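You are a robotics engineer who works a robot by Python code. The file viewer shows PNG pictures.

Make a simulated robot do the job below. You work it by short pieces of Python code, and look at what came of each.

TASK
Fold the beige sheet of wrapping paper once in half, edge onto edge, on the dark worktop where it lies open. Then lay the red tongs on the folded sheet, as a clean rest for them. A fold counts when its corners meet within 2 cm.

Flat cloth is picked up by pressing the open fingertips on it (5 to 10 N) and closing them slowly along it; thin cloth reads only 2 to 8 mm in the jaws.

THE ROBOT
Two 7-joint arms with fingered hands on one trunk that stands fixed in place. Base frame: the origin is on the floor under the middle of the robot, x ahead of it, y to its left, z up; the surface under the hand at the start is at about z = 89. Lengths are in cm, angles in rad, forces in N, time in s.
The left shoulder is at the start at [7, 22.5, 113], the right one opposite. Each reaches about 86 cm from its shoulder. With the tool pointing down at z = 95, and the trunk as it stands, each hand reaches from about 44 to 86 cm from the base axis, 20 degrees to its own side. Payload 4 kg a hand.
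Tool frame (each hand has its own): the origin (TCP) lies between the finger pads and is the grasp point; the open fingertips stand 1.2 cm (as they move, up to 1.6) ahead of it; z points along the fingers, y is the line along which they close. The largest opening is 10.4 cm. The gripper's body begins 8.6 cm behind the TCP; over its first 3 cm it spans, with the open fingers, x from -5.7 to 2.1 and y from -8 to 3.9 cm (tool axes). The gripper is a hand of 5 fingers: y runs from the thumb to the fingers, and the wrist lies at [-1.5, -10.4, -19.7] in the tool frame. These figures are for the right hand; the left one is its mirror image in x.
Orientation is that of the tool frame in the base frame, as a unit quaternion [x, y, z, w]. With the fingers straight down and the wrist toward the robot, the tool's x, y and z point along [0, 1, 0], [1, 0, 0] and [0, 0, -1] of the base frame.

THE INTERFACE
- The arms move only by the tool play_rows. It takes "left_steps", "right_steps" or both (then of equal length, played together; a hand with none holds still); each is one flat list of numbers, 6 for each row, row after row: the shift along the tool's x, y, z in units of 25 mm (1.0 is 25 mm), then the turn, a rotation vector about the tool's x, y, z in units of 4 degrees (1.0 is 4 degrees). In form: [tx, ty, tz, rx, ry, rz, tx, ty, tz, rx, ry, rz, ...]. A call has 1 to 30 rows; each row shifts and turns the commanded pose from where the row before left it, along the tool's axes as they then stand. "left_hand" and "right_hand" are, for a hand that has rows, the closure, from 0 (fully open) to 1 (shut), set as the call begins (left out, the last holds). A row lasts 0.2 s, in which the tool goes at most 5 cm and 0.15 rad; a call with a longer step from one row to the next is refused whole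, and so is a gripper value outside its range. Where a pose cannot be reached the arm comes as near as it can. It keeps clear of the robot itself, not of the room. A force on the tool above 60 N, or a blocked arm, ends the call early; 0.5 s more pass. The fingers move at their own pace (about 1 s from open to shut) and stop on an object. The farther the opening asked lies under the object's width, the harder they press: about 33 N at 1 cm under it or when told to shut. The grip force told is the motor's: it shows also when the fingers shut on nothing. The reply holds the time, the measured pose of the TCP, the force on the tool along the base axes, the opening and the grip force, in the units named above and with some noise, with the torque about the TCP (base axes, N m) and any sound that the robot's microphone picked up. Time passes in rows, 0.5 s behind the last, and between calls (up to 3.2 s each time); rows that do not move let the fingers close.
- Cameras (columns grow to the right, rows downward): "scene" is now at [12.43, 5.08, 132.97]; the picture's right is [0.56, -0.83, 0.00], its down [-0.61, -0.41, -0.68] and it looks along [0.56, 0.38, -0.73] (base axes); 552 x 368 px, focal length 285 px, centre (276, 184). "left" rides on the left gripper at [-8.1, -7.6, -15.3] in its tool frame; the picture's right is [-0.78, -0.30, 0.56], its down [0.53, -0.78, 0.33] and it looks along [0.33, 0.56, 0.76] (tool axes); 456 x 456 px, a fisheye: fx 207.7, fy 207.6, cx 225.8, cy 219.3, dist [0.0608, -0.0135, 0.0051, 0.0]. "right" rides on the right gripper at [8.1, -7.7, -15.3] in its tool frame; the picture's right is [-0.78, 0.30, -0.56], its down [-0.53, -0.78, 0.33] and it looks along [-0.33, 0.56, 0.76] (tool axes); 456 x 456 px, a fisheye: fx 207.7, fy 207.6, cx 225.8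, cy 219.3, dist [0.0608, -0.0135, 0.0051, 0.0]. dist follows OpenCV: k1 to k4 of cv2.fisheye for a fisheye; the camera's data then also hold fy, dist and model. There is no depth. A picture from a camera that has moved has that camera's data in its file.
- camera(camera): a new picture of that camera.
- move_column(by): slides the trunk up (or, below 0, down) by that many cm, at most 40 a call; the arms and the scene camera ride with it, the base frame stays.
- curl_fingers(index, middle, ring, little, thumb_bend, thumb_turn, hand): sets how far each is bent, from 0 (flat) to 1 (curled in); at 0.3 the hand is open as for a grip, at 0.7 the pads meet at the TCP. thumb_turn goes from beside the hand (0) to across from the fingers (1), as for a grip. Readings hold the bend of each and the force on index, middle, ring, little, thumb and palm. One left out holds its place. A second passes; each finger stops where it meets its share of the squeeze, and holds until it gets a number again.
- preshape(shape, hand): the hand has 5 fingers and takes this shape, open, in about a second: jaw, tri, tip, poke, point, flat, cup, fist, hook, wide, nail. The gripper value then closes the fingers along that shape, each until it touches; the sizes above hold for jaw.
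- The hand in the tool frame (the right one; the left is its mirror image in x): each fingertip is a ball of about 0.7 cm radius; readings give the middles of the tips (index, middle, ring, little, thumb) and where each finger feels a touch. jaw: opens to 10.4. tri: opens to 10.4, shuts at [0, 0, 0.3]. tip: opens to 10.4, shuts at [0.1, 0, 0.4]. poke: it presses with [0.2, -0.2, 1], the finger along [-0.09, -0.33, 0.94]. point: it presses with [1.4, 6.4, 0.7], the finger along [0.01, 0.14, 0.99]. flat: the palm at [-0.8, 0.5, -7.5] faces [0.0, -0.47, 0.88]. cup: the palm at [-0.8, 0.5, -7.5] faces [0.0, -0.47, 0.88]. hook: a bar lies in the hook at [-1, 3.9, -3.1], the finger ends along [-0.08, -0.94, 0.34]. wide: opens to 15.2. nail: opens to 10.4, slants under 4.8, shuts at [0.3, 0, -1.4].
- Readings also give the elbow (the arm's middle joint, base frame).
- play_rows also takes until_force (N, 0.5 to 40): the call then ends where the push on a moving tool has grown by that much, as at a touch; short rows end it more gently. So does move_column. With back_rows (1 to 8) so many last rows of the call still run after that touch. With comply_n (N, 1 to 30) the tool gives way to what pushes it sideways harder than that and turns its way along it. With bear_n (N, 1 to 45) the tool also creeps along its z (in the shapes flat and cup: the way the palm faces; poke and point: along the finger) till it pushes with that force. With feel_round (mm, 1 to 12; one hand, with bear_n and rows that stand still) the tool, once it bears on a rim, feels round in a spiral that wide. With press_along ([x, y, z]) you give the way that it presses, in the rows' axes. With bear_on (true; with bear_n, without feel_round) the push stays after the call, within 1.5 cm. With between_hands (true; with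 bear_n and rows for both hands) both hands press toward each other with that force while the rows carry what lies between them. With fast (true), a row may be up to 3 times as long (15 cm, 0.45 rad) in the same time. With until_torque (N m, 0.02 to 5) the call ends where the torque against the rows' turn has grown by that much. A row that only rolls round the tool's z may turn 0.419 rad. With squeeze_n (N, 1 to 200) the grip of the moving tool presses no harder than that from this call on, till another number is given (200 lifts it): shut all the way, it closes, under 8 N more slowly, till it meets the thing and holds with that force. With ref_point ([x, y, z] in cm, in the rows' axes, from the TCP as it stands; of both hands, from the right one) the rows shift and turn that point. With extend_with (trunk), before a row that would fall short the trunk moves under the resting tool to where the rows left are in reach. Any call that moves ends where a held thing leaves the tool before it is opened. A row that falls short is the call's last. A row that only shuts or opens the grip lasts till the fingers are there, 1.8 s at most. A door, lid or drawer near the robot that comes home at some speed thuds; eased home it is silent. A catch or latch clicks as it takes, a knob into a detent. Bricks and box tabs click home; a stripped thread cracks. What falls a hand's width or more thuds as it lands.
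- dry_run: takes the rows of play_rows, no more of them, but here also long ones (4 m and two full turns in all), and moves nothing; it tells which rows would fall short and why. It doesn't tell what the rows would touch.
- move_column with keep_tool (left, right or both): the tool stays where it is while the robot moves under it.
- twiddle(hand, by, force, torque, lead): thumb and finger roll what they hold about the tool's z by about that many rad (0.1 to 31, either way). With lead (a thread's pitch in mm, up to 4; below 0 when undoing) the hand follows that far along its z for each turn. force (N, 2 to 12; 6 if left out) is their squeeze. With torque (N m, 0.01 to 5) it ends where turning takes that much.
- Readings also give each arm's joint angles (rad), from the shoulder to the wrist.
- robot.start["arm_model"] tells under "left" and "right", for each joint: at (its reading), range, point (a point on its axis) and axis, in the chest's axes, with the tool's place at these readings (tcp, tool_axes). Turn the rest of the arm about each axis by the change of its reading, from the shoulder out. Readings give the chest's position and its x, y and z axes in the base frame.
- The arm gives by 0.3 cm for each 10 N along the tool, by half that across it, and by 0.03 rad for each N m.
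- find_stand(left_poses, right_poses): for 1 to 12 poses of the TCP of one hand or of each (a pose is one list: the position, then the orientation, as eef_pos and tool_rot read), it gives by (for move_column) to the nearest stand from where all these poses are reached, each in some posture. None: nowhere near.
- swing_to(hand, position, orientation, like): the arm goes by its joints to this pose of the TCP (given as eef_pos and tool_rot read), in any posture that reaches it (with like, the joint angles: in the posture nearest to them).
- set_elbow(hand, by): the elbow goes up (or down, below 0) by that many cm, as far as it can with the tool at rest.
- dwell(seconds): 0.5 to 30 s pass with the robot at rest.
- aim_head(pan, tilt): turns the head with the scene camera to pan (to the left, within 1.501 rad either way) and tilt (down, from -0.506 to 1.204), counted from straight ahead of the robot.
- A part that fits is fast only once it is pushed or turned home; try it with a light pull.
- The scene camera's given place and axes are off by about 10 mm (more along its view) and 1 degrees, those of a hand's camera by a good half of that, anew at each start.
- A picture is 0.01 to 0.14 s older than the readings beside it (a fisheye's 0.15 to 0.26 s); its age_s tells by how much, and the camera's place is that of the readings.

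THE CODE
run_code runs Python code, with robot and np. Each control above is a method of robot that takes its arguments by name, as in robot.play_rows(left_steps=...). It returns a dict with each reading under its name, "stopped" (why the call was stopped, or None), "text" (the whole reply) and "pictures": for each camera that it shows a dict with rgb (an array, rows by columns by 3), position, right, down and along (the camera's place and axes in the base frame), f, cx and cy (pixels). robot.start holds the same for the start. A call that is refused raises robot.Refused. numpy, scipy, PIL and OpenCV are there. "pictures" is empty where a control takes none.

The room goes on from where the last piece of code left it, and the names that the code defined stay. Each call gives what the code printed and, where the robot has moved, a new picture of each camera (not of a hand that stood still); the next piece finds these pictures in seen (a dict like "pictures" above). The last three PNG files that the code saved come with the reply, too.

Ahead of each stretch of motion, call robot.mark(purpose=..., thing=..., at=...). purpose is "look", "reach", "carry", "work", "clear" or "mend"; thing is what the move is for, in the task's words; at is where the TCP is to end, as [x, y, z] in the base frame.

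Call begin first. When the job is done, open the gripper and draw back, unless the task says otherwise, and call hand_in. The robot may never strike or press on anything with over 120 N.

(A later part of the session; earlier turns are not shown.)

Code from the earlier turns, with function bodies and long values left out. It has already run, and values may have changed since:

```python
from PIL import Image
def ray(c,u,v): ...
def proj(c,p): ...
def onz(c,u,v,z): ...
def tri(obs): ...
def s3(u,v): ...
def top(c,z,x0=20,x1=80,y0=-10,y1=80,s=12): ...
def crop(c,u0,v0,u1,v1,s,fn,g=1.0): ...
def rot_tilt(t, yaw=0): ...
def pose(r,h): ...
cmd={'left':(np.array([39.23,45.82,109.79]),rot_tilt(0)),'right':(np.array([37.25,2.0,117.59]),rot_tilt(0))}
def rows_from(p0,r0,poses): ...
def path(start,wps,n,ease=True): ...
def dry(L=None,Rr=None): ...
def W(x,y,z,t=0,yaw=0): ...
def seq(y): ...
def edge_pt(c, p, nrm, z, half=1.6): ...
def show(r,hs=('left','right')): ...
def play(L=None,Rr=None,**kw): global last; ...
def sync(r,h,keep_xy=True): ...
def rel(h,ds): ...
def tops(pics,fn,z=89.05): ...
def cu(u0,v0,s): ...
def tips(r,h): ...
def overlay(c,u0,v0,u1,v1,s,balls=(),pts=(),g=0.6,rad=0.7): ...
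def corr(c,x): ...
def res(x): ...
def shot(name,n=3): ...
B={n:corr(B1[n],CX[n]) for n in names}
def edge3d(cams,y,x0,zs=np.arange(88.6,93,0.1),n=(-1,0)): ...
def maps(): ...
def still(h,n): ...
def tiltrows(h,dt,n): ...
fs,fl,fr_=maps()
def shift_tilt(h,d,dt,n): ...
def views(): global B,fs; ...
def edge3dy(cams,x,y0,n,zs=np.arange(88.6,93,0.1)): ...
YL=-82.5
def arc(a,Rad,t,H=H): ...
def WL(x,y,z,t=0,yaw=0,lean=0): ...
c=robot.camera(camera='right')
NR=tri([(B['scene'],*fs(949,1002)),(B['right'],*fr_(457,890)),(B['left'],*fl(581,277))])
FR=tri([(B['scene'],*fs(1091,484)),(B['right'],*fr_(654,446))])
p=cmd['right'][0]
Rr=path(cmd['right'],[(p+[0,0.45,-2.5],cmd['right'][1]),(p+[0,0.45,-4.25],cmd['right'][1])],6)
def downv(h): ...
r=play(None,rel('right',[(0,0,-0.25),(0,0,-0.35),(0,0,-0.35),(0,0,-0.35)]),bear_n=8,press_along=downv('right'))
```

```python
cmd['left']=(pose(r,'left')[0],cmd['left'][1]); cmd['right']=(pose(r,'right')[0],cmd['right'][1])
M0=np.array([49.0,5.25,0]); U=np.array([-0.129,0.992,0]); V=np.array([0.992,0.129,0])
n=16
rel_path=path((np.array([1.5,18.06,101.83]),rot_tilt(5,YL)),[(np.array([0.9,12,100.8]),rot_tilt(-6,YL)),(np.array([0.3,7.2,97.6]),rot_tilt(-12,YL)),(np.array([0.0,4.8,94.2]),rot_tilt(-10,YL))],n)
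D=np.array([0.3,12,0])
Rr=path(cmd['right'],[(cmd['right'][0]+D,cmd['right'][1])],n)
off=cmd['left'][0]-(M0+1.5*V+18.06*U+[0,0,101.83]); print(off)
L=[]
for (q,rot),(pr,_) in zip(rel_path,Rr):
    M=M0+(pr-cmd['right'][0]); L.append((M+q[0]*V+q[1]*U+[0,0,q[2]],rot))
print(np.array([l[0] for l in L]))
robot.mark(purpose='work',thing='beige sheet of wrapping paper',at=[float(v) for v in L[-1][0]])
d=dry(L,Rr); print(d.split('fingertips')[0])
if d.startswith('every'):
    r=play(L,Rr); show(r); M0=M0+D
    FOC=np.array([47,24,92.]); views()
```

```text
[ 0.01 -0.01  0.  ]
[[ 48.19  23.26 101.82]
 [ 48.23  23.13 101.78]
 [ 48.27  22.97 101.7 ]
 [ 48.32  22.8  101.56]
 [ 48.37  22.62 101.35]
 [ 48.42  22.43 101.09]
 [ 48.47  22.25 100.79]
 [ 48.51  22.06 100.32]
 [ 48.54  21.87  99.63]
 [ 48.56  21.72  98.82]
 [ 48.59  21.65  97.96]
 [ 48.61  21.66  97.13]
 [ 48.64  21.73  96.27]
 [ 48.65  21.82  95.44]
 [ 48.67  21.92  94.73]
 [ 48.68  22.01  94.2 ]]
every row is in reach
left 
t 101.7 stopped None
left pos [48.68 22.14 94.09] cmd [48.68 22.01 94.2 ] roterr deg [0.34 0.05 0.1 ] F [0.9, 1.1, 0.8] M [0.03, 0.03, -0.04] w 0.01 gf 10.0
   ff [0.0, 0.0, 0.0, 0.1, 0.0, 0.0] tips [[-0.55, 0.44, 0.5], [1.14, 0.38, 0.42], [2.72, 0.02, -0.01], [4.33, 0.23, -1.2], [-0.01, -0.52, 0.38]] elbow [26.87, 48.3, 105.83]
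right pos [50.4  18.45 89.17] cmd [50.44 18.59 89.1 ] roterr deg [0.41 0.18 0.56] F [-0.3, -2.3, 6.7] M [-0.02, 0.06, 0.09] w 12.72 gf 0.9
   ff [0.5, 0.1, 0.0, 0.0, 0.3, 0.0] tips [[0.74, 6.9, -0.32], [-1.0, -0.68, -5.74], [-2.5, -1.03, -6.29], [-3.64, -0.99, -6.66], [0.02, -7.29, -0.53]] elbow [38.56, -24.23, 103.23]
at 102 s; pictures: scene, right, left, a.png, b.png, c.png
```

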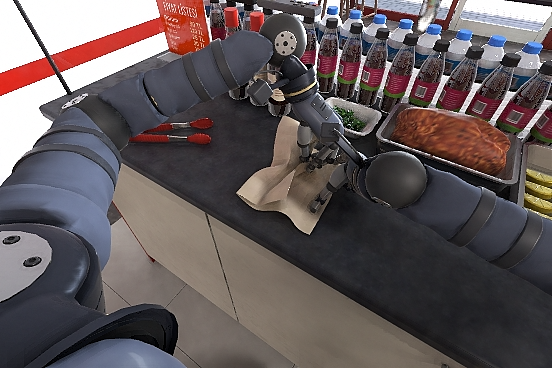

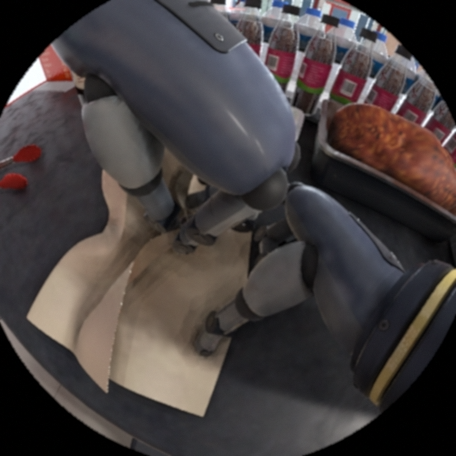

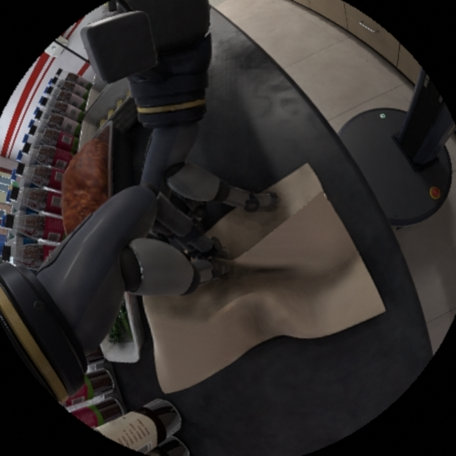

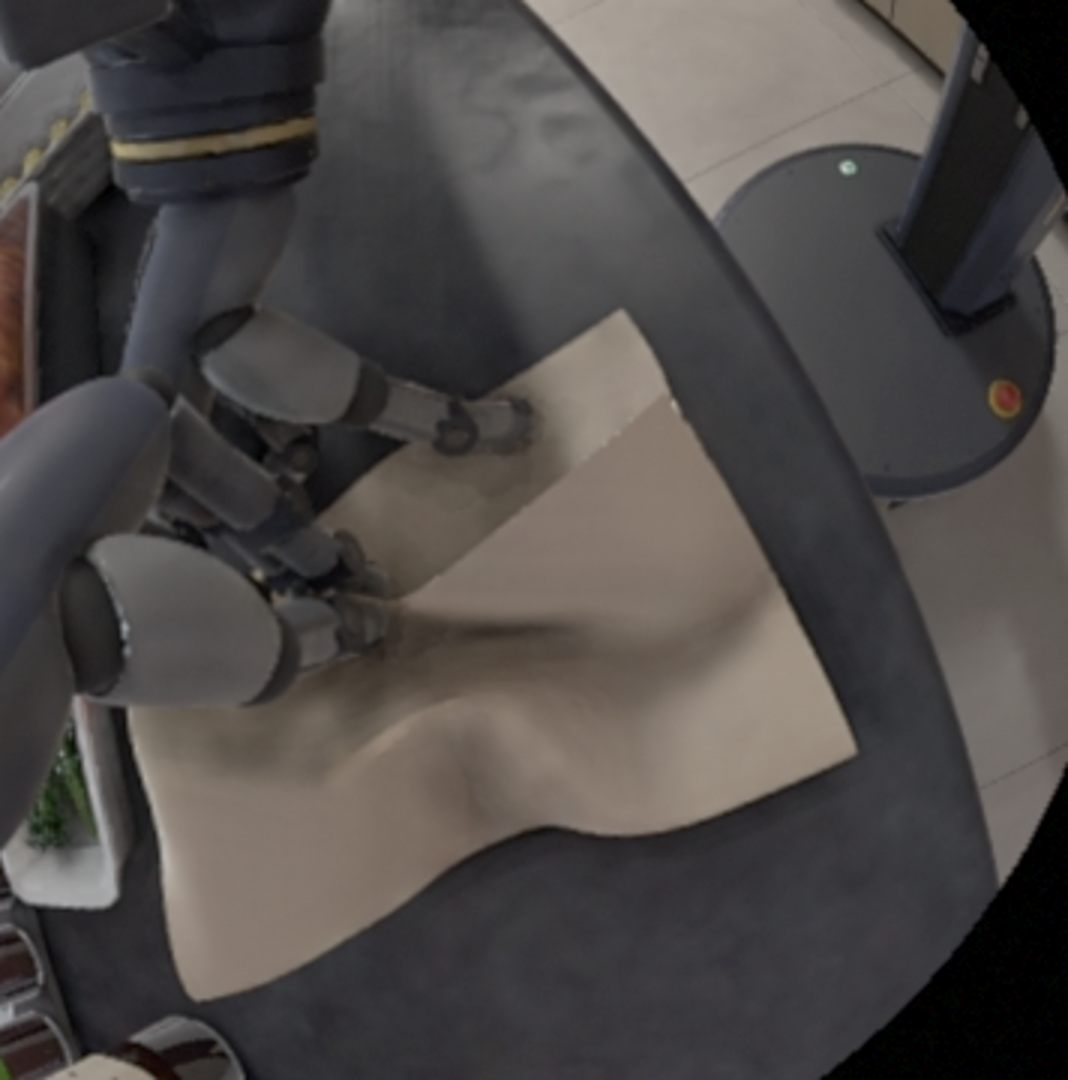

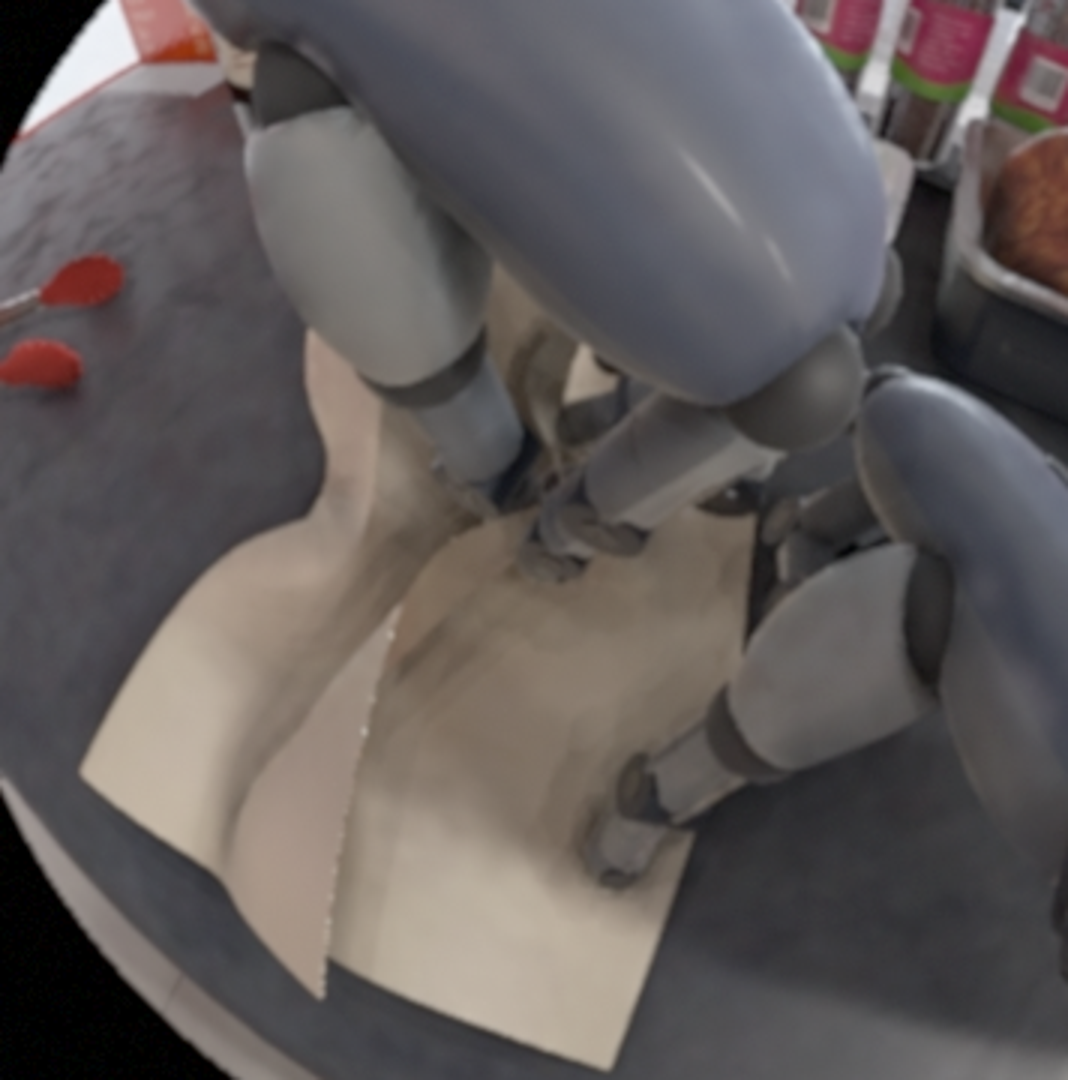

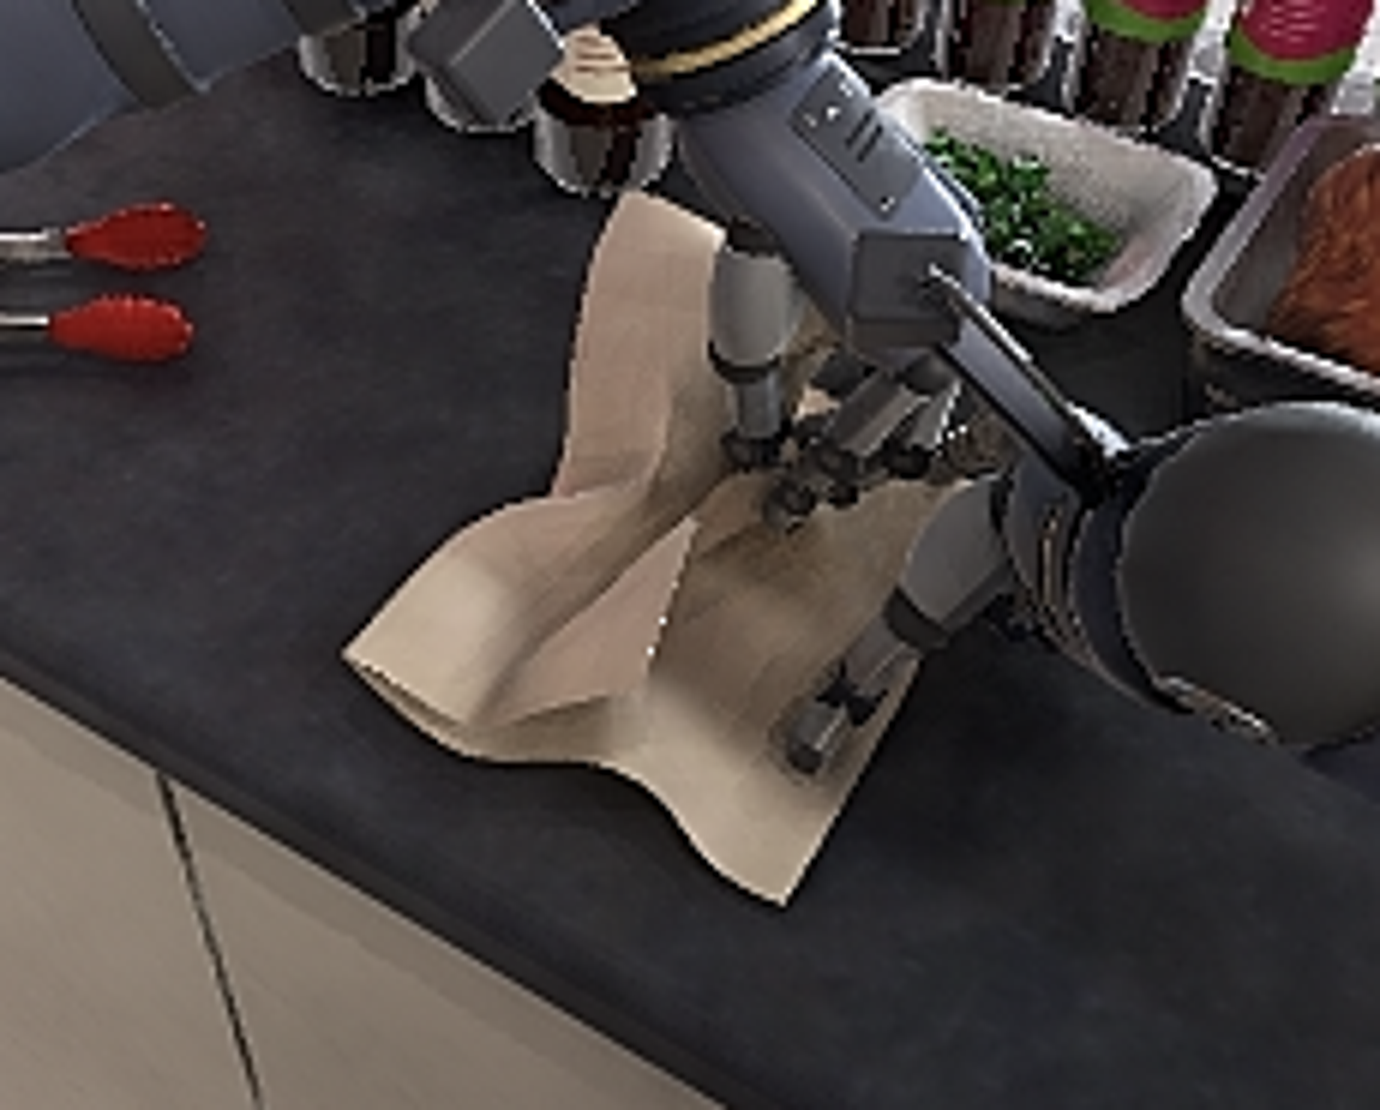

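```python
def T(name,s=None,l=None,rr=None):
    o=[]
    if s: o.append((B['scene'],*fs(*s)))
    if l: o.append((B['left'],*fl(*l)))
    if rr: o.append((B['right'],*fr_(*rr)))
    p,e=tri(o); q=p-M0
    print(name,p,'v,u',round(q@V,1),round(q@U,1),'err',[list(x) for x in e]); return p
T('foldN',(342,655),(858,752),(80,772)); T('foldF',(630,190),(195,1000)); T('topN',(645,695),(672,398),(323,1000))
T('botN',(785,906),(625,308),(613,1071)); T('foldMid',(555,495),(545,827),(310,515)); T('kinkN',(478,727),(780,585),(222,875))
```

```text
foldN [36.98 31.01 91.56] v,u -10.4 15.2 err [[np.float64(0.4), np.float64(0.2)], [np.float64(1.1), np.float64(0.2)], [np.float64(-0.0), np.float64(-0.8)]]
foldF [57.84 33.58 96.2 ] v,u 10.6 15.1 err [[np.float64(0.3), np.float64(0.2)], [np.float64(-0.1), np.float64(0.8)]]
topN [38.3  20.78 95.07] v,u -10.5 4.9 err [[np.float64(-0.5), np.float64(0.0)], [np.float64(-0.1), np.float64(-1.8)], [np.float64(0.2), np.float64(-2.1)]]
botN [37.82 15.33 89.42] v,u -11.6 -0.4 err [[np.float64(0.2), np.float64(0.2)], [np.float64(-0.1), np.float64(-1.3)], [np.float64(-1.7), np.float64(-1.7)]]
foldMid [47.03 30.18 90.63] v,u -0.6 13.1 err [[np.float64(-1.5), np.float64(1.4)], [np.float64(-6.6), np.float64(-1.7)], [np.float64(-2.9), np.float64(0.2)]]
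kinkN [37.4  25.96 90.87] v,u -10.7 10.2 err [[np.float64(0.8), np.float64(0.4)], [np.float64(0.7), np.float64(0.2)], [np.float64(-1.3), np.float64(-1.1)]]
at 102 s; pictures: none, as the robot has not moved
```

```python
cmd['left']=(pose(r,'left')[0],cmd['left'][1])
def S(v,u,z,t=0,yaw=YL): return (M0+v*V+u*U+[0,0,z],rot_tilt(t,yaw))
L=path(cmd['left'],[S(0,3.2,93.3,2),S(0,2.3,91.8,9),S(0,2.1,90.1,10)],9,ease=False)
robot.mark(purpose='work',thing='beige sheet of wrapping paper',at=[float(v) for v in L[-1][0]])
r=play(L,None,until_force=5); show(r)
print(tips(r,'left'))
views()
```

```text
t 104.3 stopped stopped in row 9 (left hand): the force on the tool changed by as much as was asked; the commanded pose now lies on the row's line, as far along as the tool got
left pos [49.17 19.48 91.97] cmd [49.03 19.33 90.1 ] roterr deg [0.92 0.04 0.21] F [0.8, 1.2, -0.2] M [0.04, -0.01, -0.07] w 0.01 gf 10.1
   ff [0.0, 0.0, 0.0, 0.1, 0.0, 0.1] tips [[-0.51, 0.4, 0.37], [1.14, 0.38, 0.42], [2.7, 0.07, 0.04], [4.24, 0.06, -1.29], [-0.04, -0.6, 0.37]] elbow [23.28, 49.5, 103.44]
right pos [50.4  18.56 89.27] cmd [50.44 18.59 89.1 ] roterr deg [0.48 0.26 0.58] F [-0.6, -0.7, 2.6] M [0.0, 0.04, 0.06] w 12.43 gf 0.1
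   ff [0.0, 0.0, 0.0, 0.0, 0.0, 0.0] tips [[0.72, 6.87, -0.25], [-1.0, -0.68, -5.74], [-2.5, -1.03, -6.29], [-3.64, -0.99, -6.66], [-0.01, -7.03, -0.6]] elbow [38.77, -24.45, 103.32]
[[48.73 18.96 91.67]
 [50.36 19.2  91.62]
 [51.86 19.77 91.95]
 [53.35 20.19 93.26]
 [49.06 20.   91.51]]
at 104 s; pictures: scene, left, a.png, b.png, c.png
```

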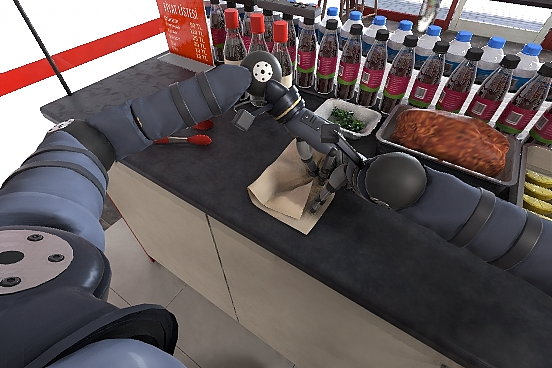

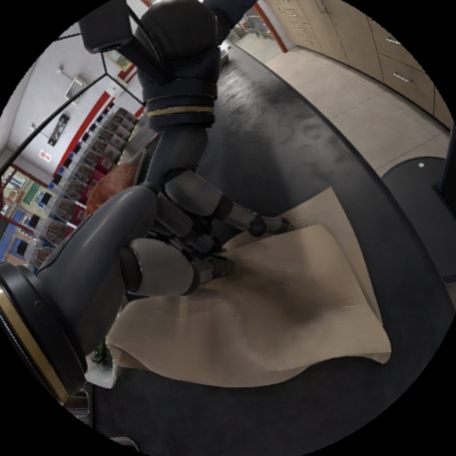

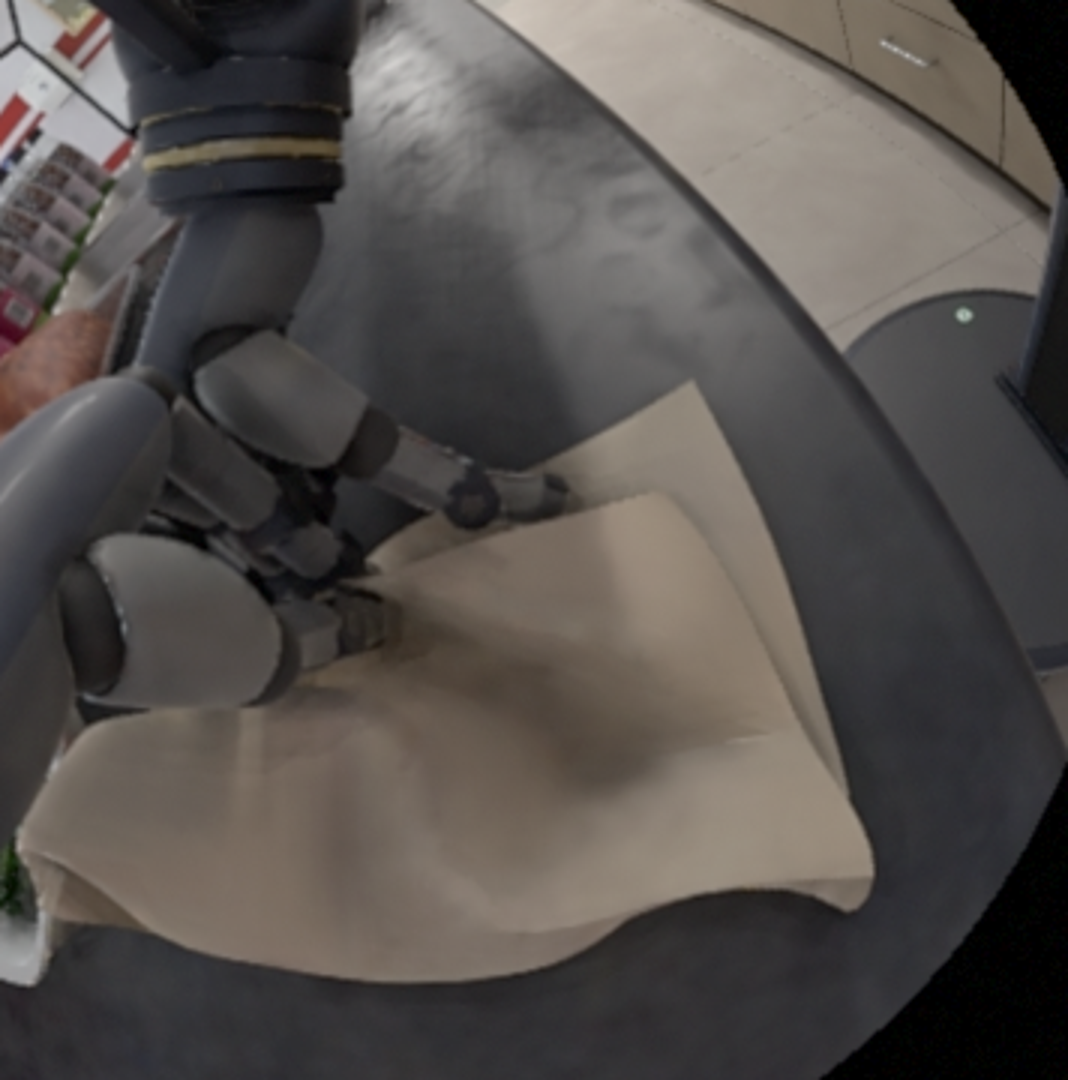

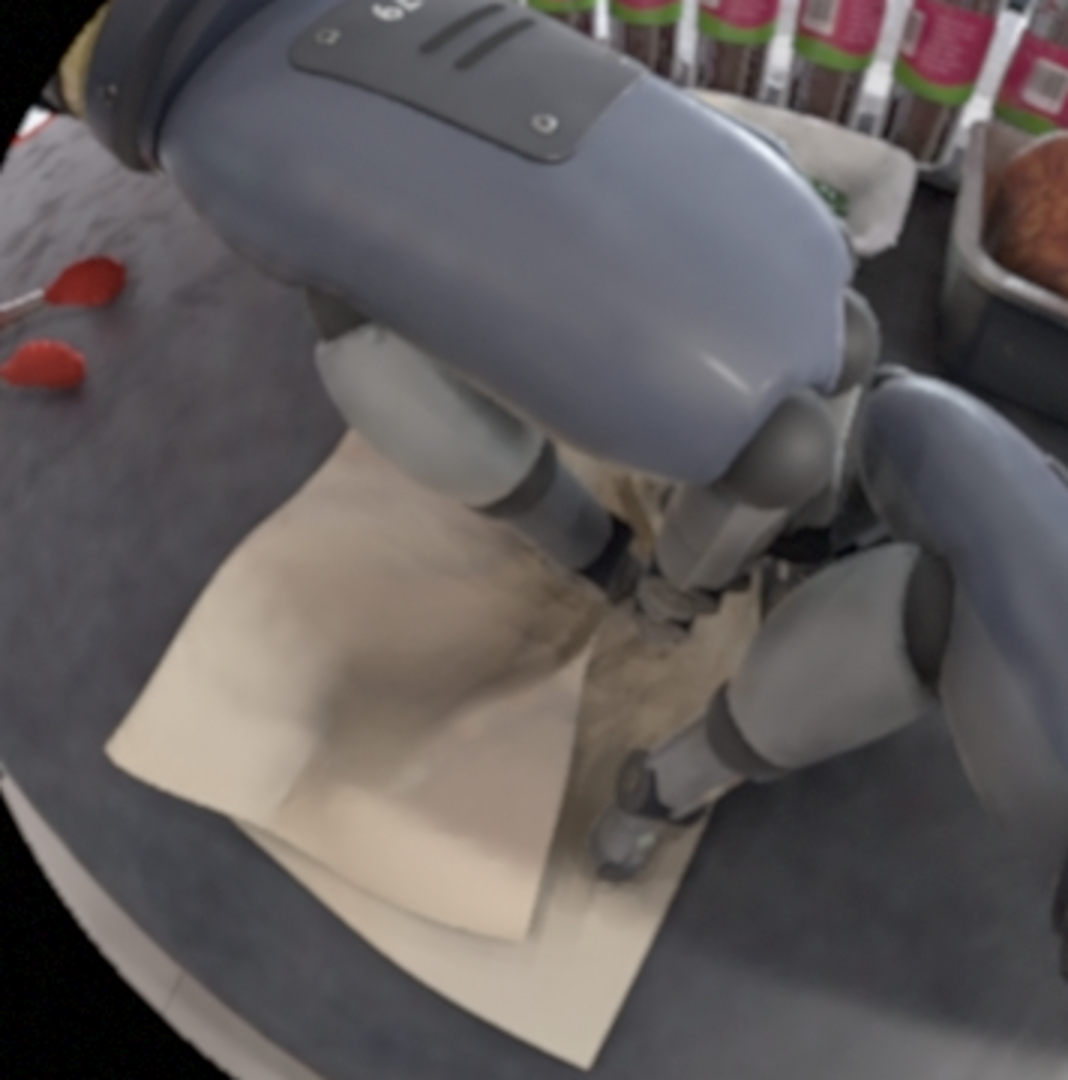

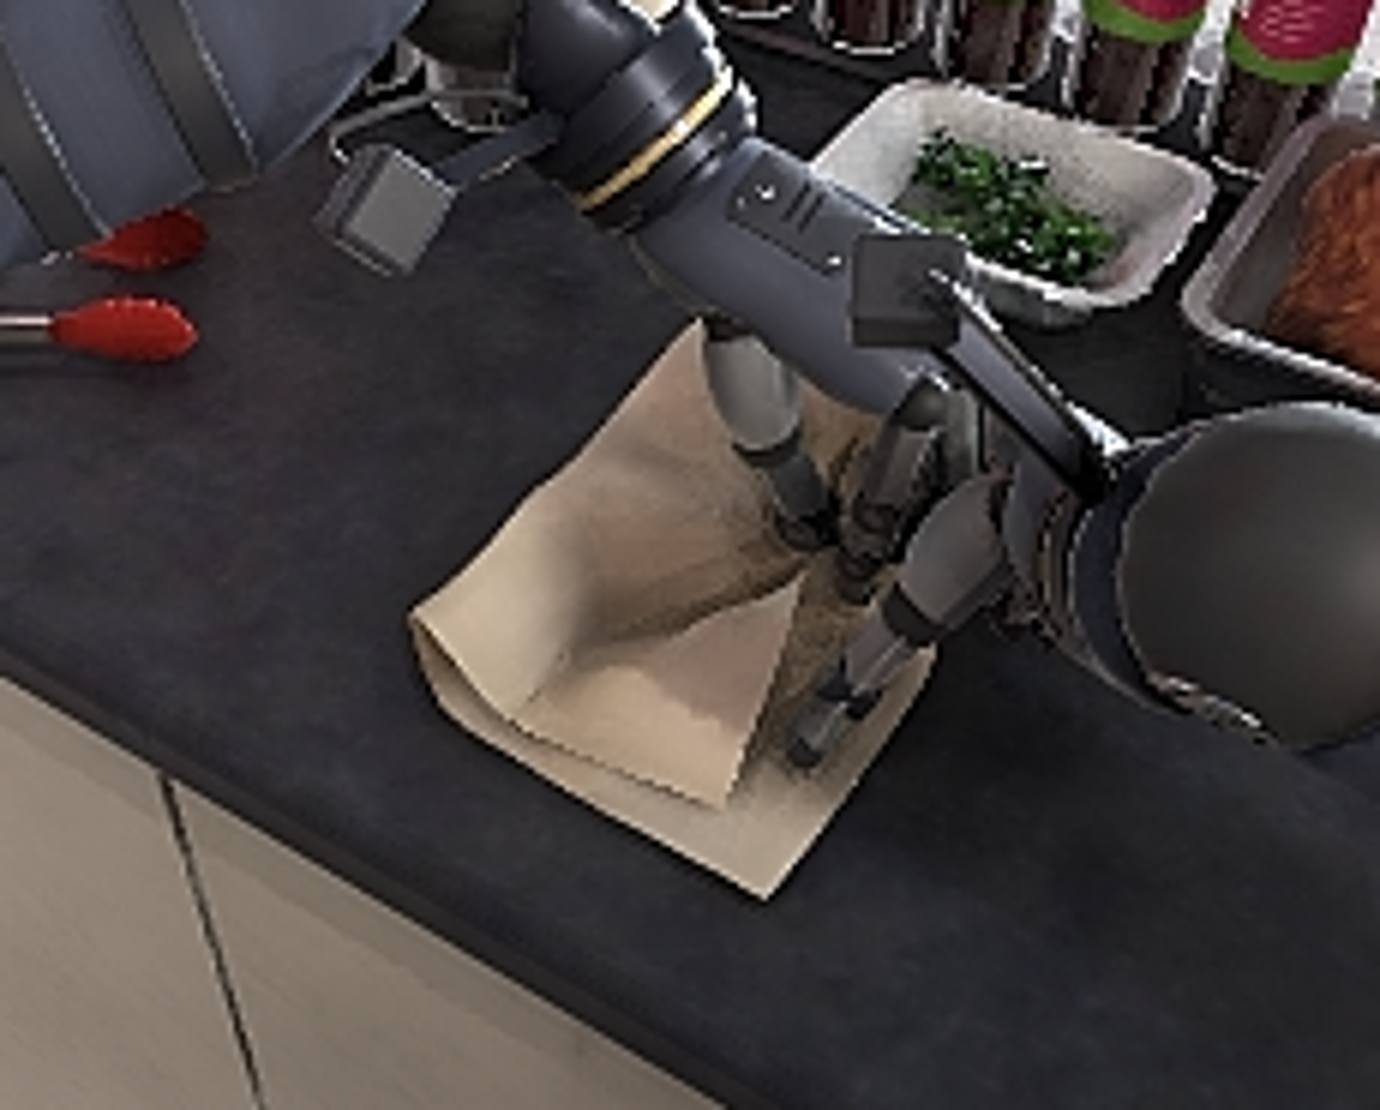

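```python
views()
show(r,['left','right'])
print(FOC)
```

```text
t 104.3 stopped stopped in row 9 (left hand): the force on the tool changed by as much as was asked; the commanded pose now lies on the row's line, as far along as the tool got
left pos [49.17 19.48 91.97] cmd [49.03 19.33 90.1 ] roterr deg [0.92 0.04 0.21] F [0.8, 1.2, -0.2] M [0.04, -0.01, -0.07] w 0.01 gf 10.1
   ff [0.0, 0.0, 0.0, 0.1, 0.0, 0.1] tips [[-0.51, 0.4, 0.37], [1.14, 0.38, 0.42], [2.7, 0.07, 0.04], [4.24, 0.06, -1.29], [-0.04, -0.6, 0.37]] elbow [23.28, 49.5, 103.44]
right pos [50.4  18.56 89.27] cmd [50.44 18.59 89.1 ] roterr deg [0.48 0.26 0.58] F [-0.6, -0.7, 2.6] M [0.0, 0.04, 0.06] w 12.43 gf 0.1
   ff [0.0, 0.0, 0.0, 0.0, 0.0, 0.0] tips [[0.72, 6.87, -0.25], [-1.0, -0.68, -5.74], [-2.5, -1.03, -6.29], [-3.64, -0.99, -6.66], [-0.01, -7.03, -0.6]] elbow [38.77, -24.45, 103.32]
[47. 24. 92.]
at 104 s; pictures: a.png, b.png, c.png
```

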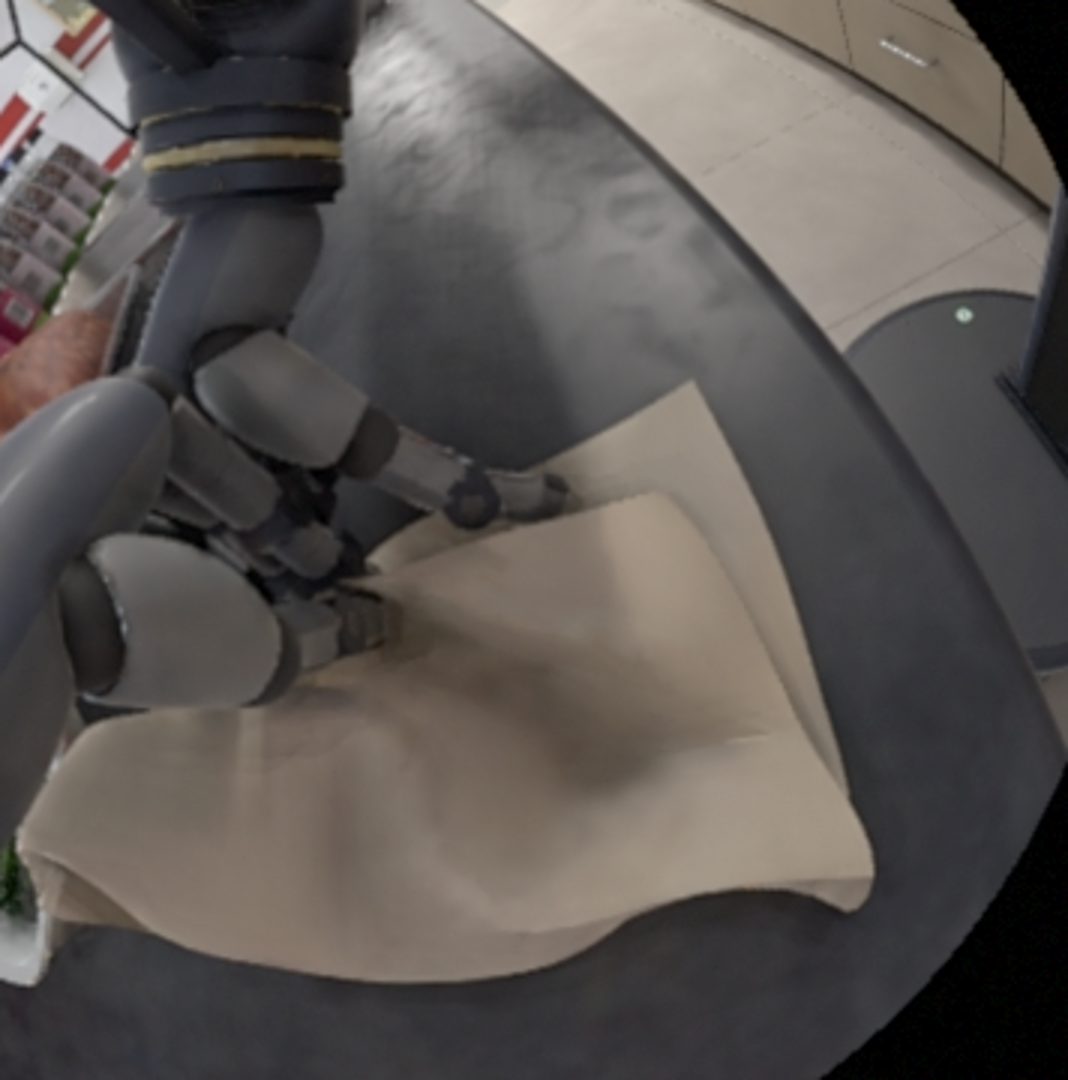

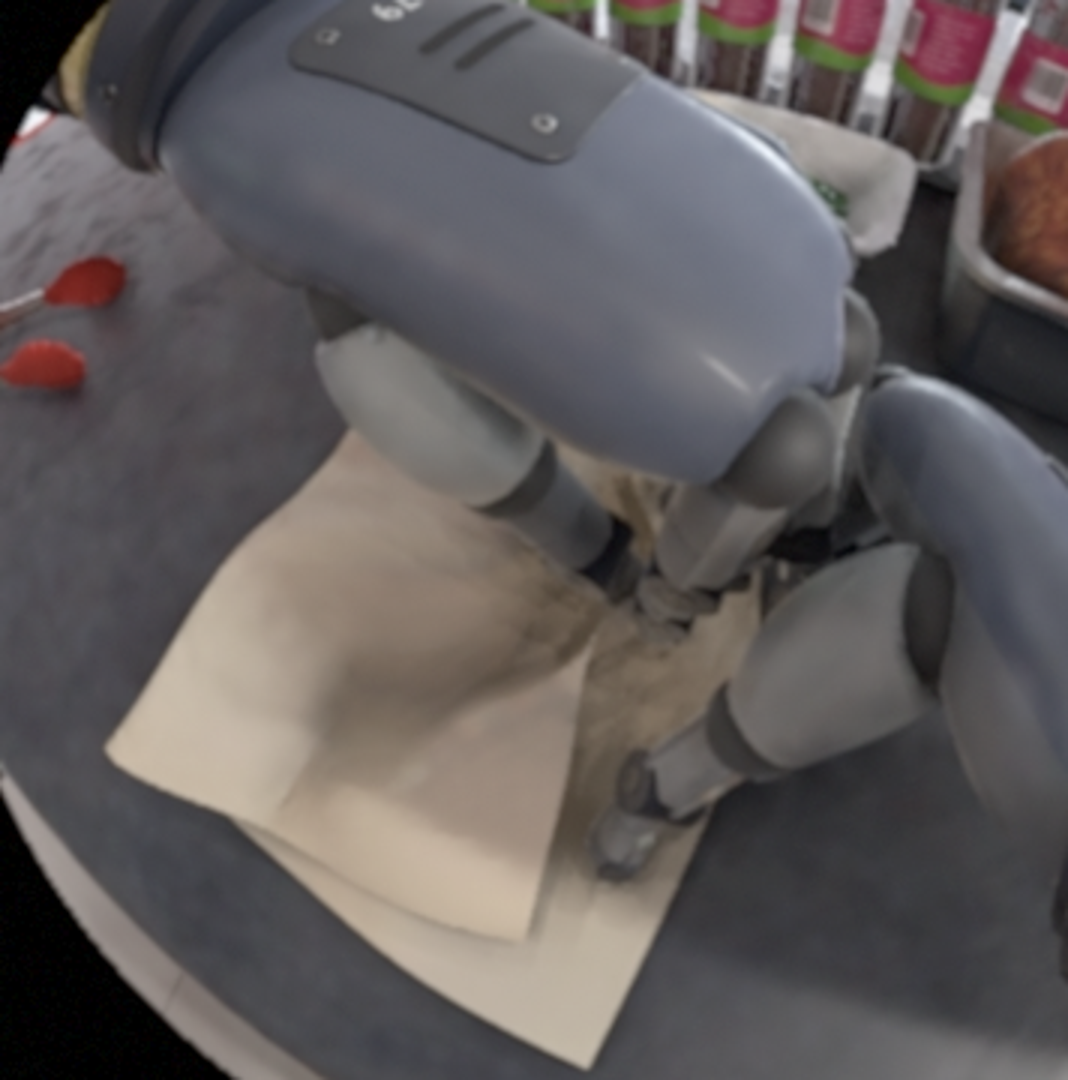

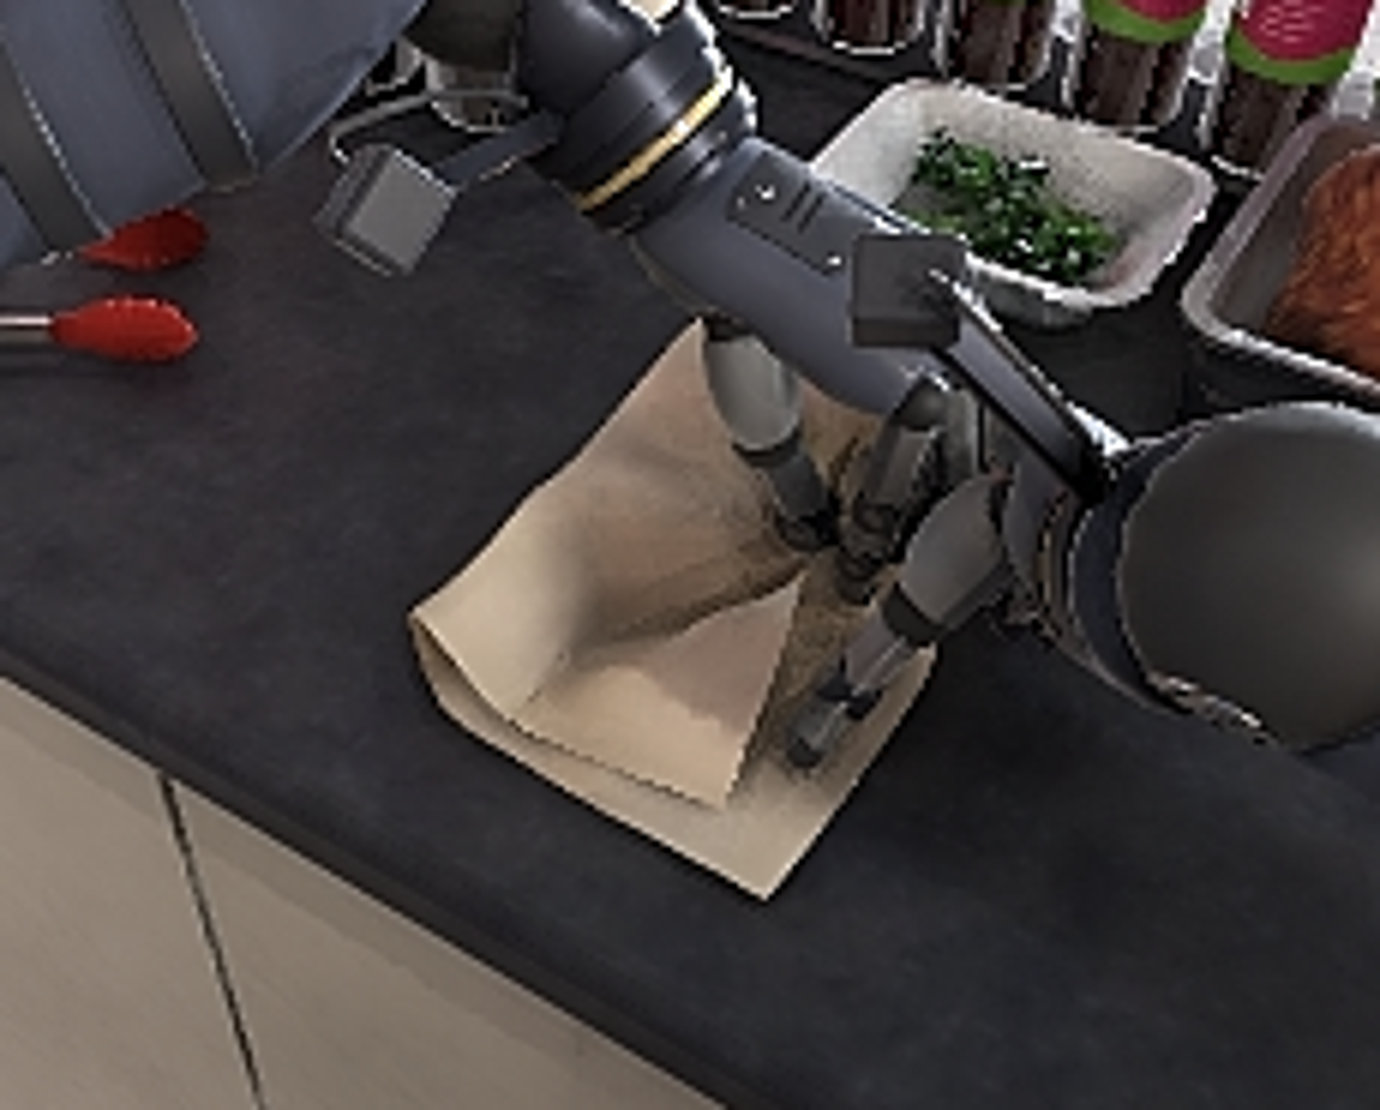

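```python
cmd['left']=(pose(r,'left')[0],cmd['left'][1])
pt=T('top near',(722,808),(660,492),(526,942))
pb=T('bot near',(765,900),(694,380),(590,1070))
T('crease near top',(412,612),(872,880),(106,748))
T('bottom rise near',(442,715),(852,910),None)
T('dent',(520,715),(800,735),(283,806))
T('far top',(700,318),(22,832),None)
T('edge peak',(805,570),None,(590,640))
T('step',(935,655),(368,562),None)
for h in ('left','right'):
    t_=tips(r,h); print(h); print(np.round([[ (p-M0)@V,(p-M0)@U,p[2]] for p in t_],1))
Image.fromarray(B['left']['rgb']).resize((1368,1368),Image.BICUBIC).save('a.png')
Image.fromarray(B['right']['rgb']).resize((1368,1368),Image.BICUBIC).save('b.png')
Image.fromarray(B['scene']['rgb']).resize((1656,1104),Image.BICUBIC).save('c.png')
```

```text
top near [39.92 18.68 89.39] v,u -9.1 2.6 err [[np.float64(0.4), np.float64(0.1)], [np.float64(1.4), np.float64(-1.8)], [np.float64(-0.9), np.float64(-2.6)]]
bot near [37.6  15.88 89.61] v,u -11.8 0.2 err [[np.float64(0.3), np.float64(0.2)], [np.float64(0.8), np.float64(-1.9)], [np.float64(-1.1), np.float64(-2.6)]]
crease near top [38.53 29.28 93.3 ] v,u -9.1 13.3 err [[np.float64(0.5), np.float64(0.1)], [np.float64(3.2), np.float64(-0.6)], [np.float64(0.2), np.float64(-1.6)]]
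bottom rise near [39.36 30.12 86.92] v,u -8.2 14.0 err [[np.float64(-2.9), np.float64(-0.4)], [np.float64(-5.7), np.float64(-5.4)]]
dent [39.31 26.1  89.48] v,u -8.8 10.1 err [[np.float64(-0.5), np.float64(0.3)], [np.float64(-3.7), np.float64(0.3)], [np.float64(-1.1), np.float64(1.3)]]
far top [49.63 26.14 99.9 ] v,u 1.5 8.8 err [[np.float64(-0.9), np.float64(-4.3)], [np.float64(14.1), np.float64(-6.7)]]
edge peak [46.86 19.97 93.29] v,u -2.1 3.0 err [[np.float64(0.2), np.float64(0.0)], [np.float64(-0.6), np.float64(0.0)]]
step [50.28 16.18 88.64] v,u 0.8 -1.2 err [[np.float64(0.8), np.float64(-1.2)], [np.float64(2.7), np.float64(0.1)]]
left
[[-0.3  1.8 91.7]
 [ 1.3  1.8 91.6]
 [ 2.9  2.2 91.9]
 [ 4.4  2.4 93.3]
 [ 0.1  2.8 91.5]]
right
[[ 8.2  1.4 89.7]
 [ 0.5 -2.6 93.7]
 [ 0.1 -4.2 93.4]
 [ 0.1 -5.3 93.2]
 [-5.8  1.1 89.9]]
at 104 s; pictures: a.png, b.png, c.png
```

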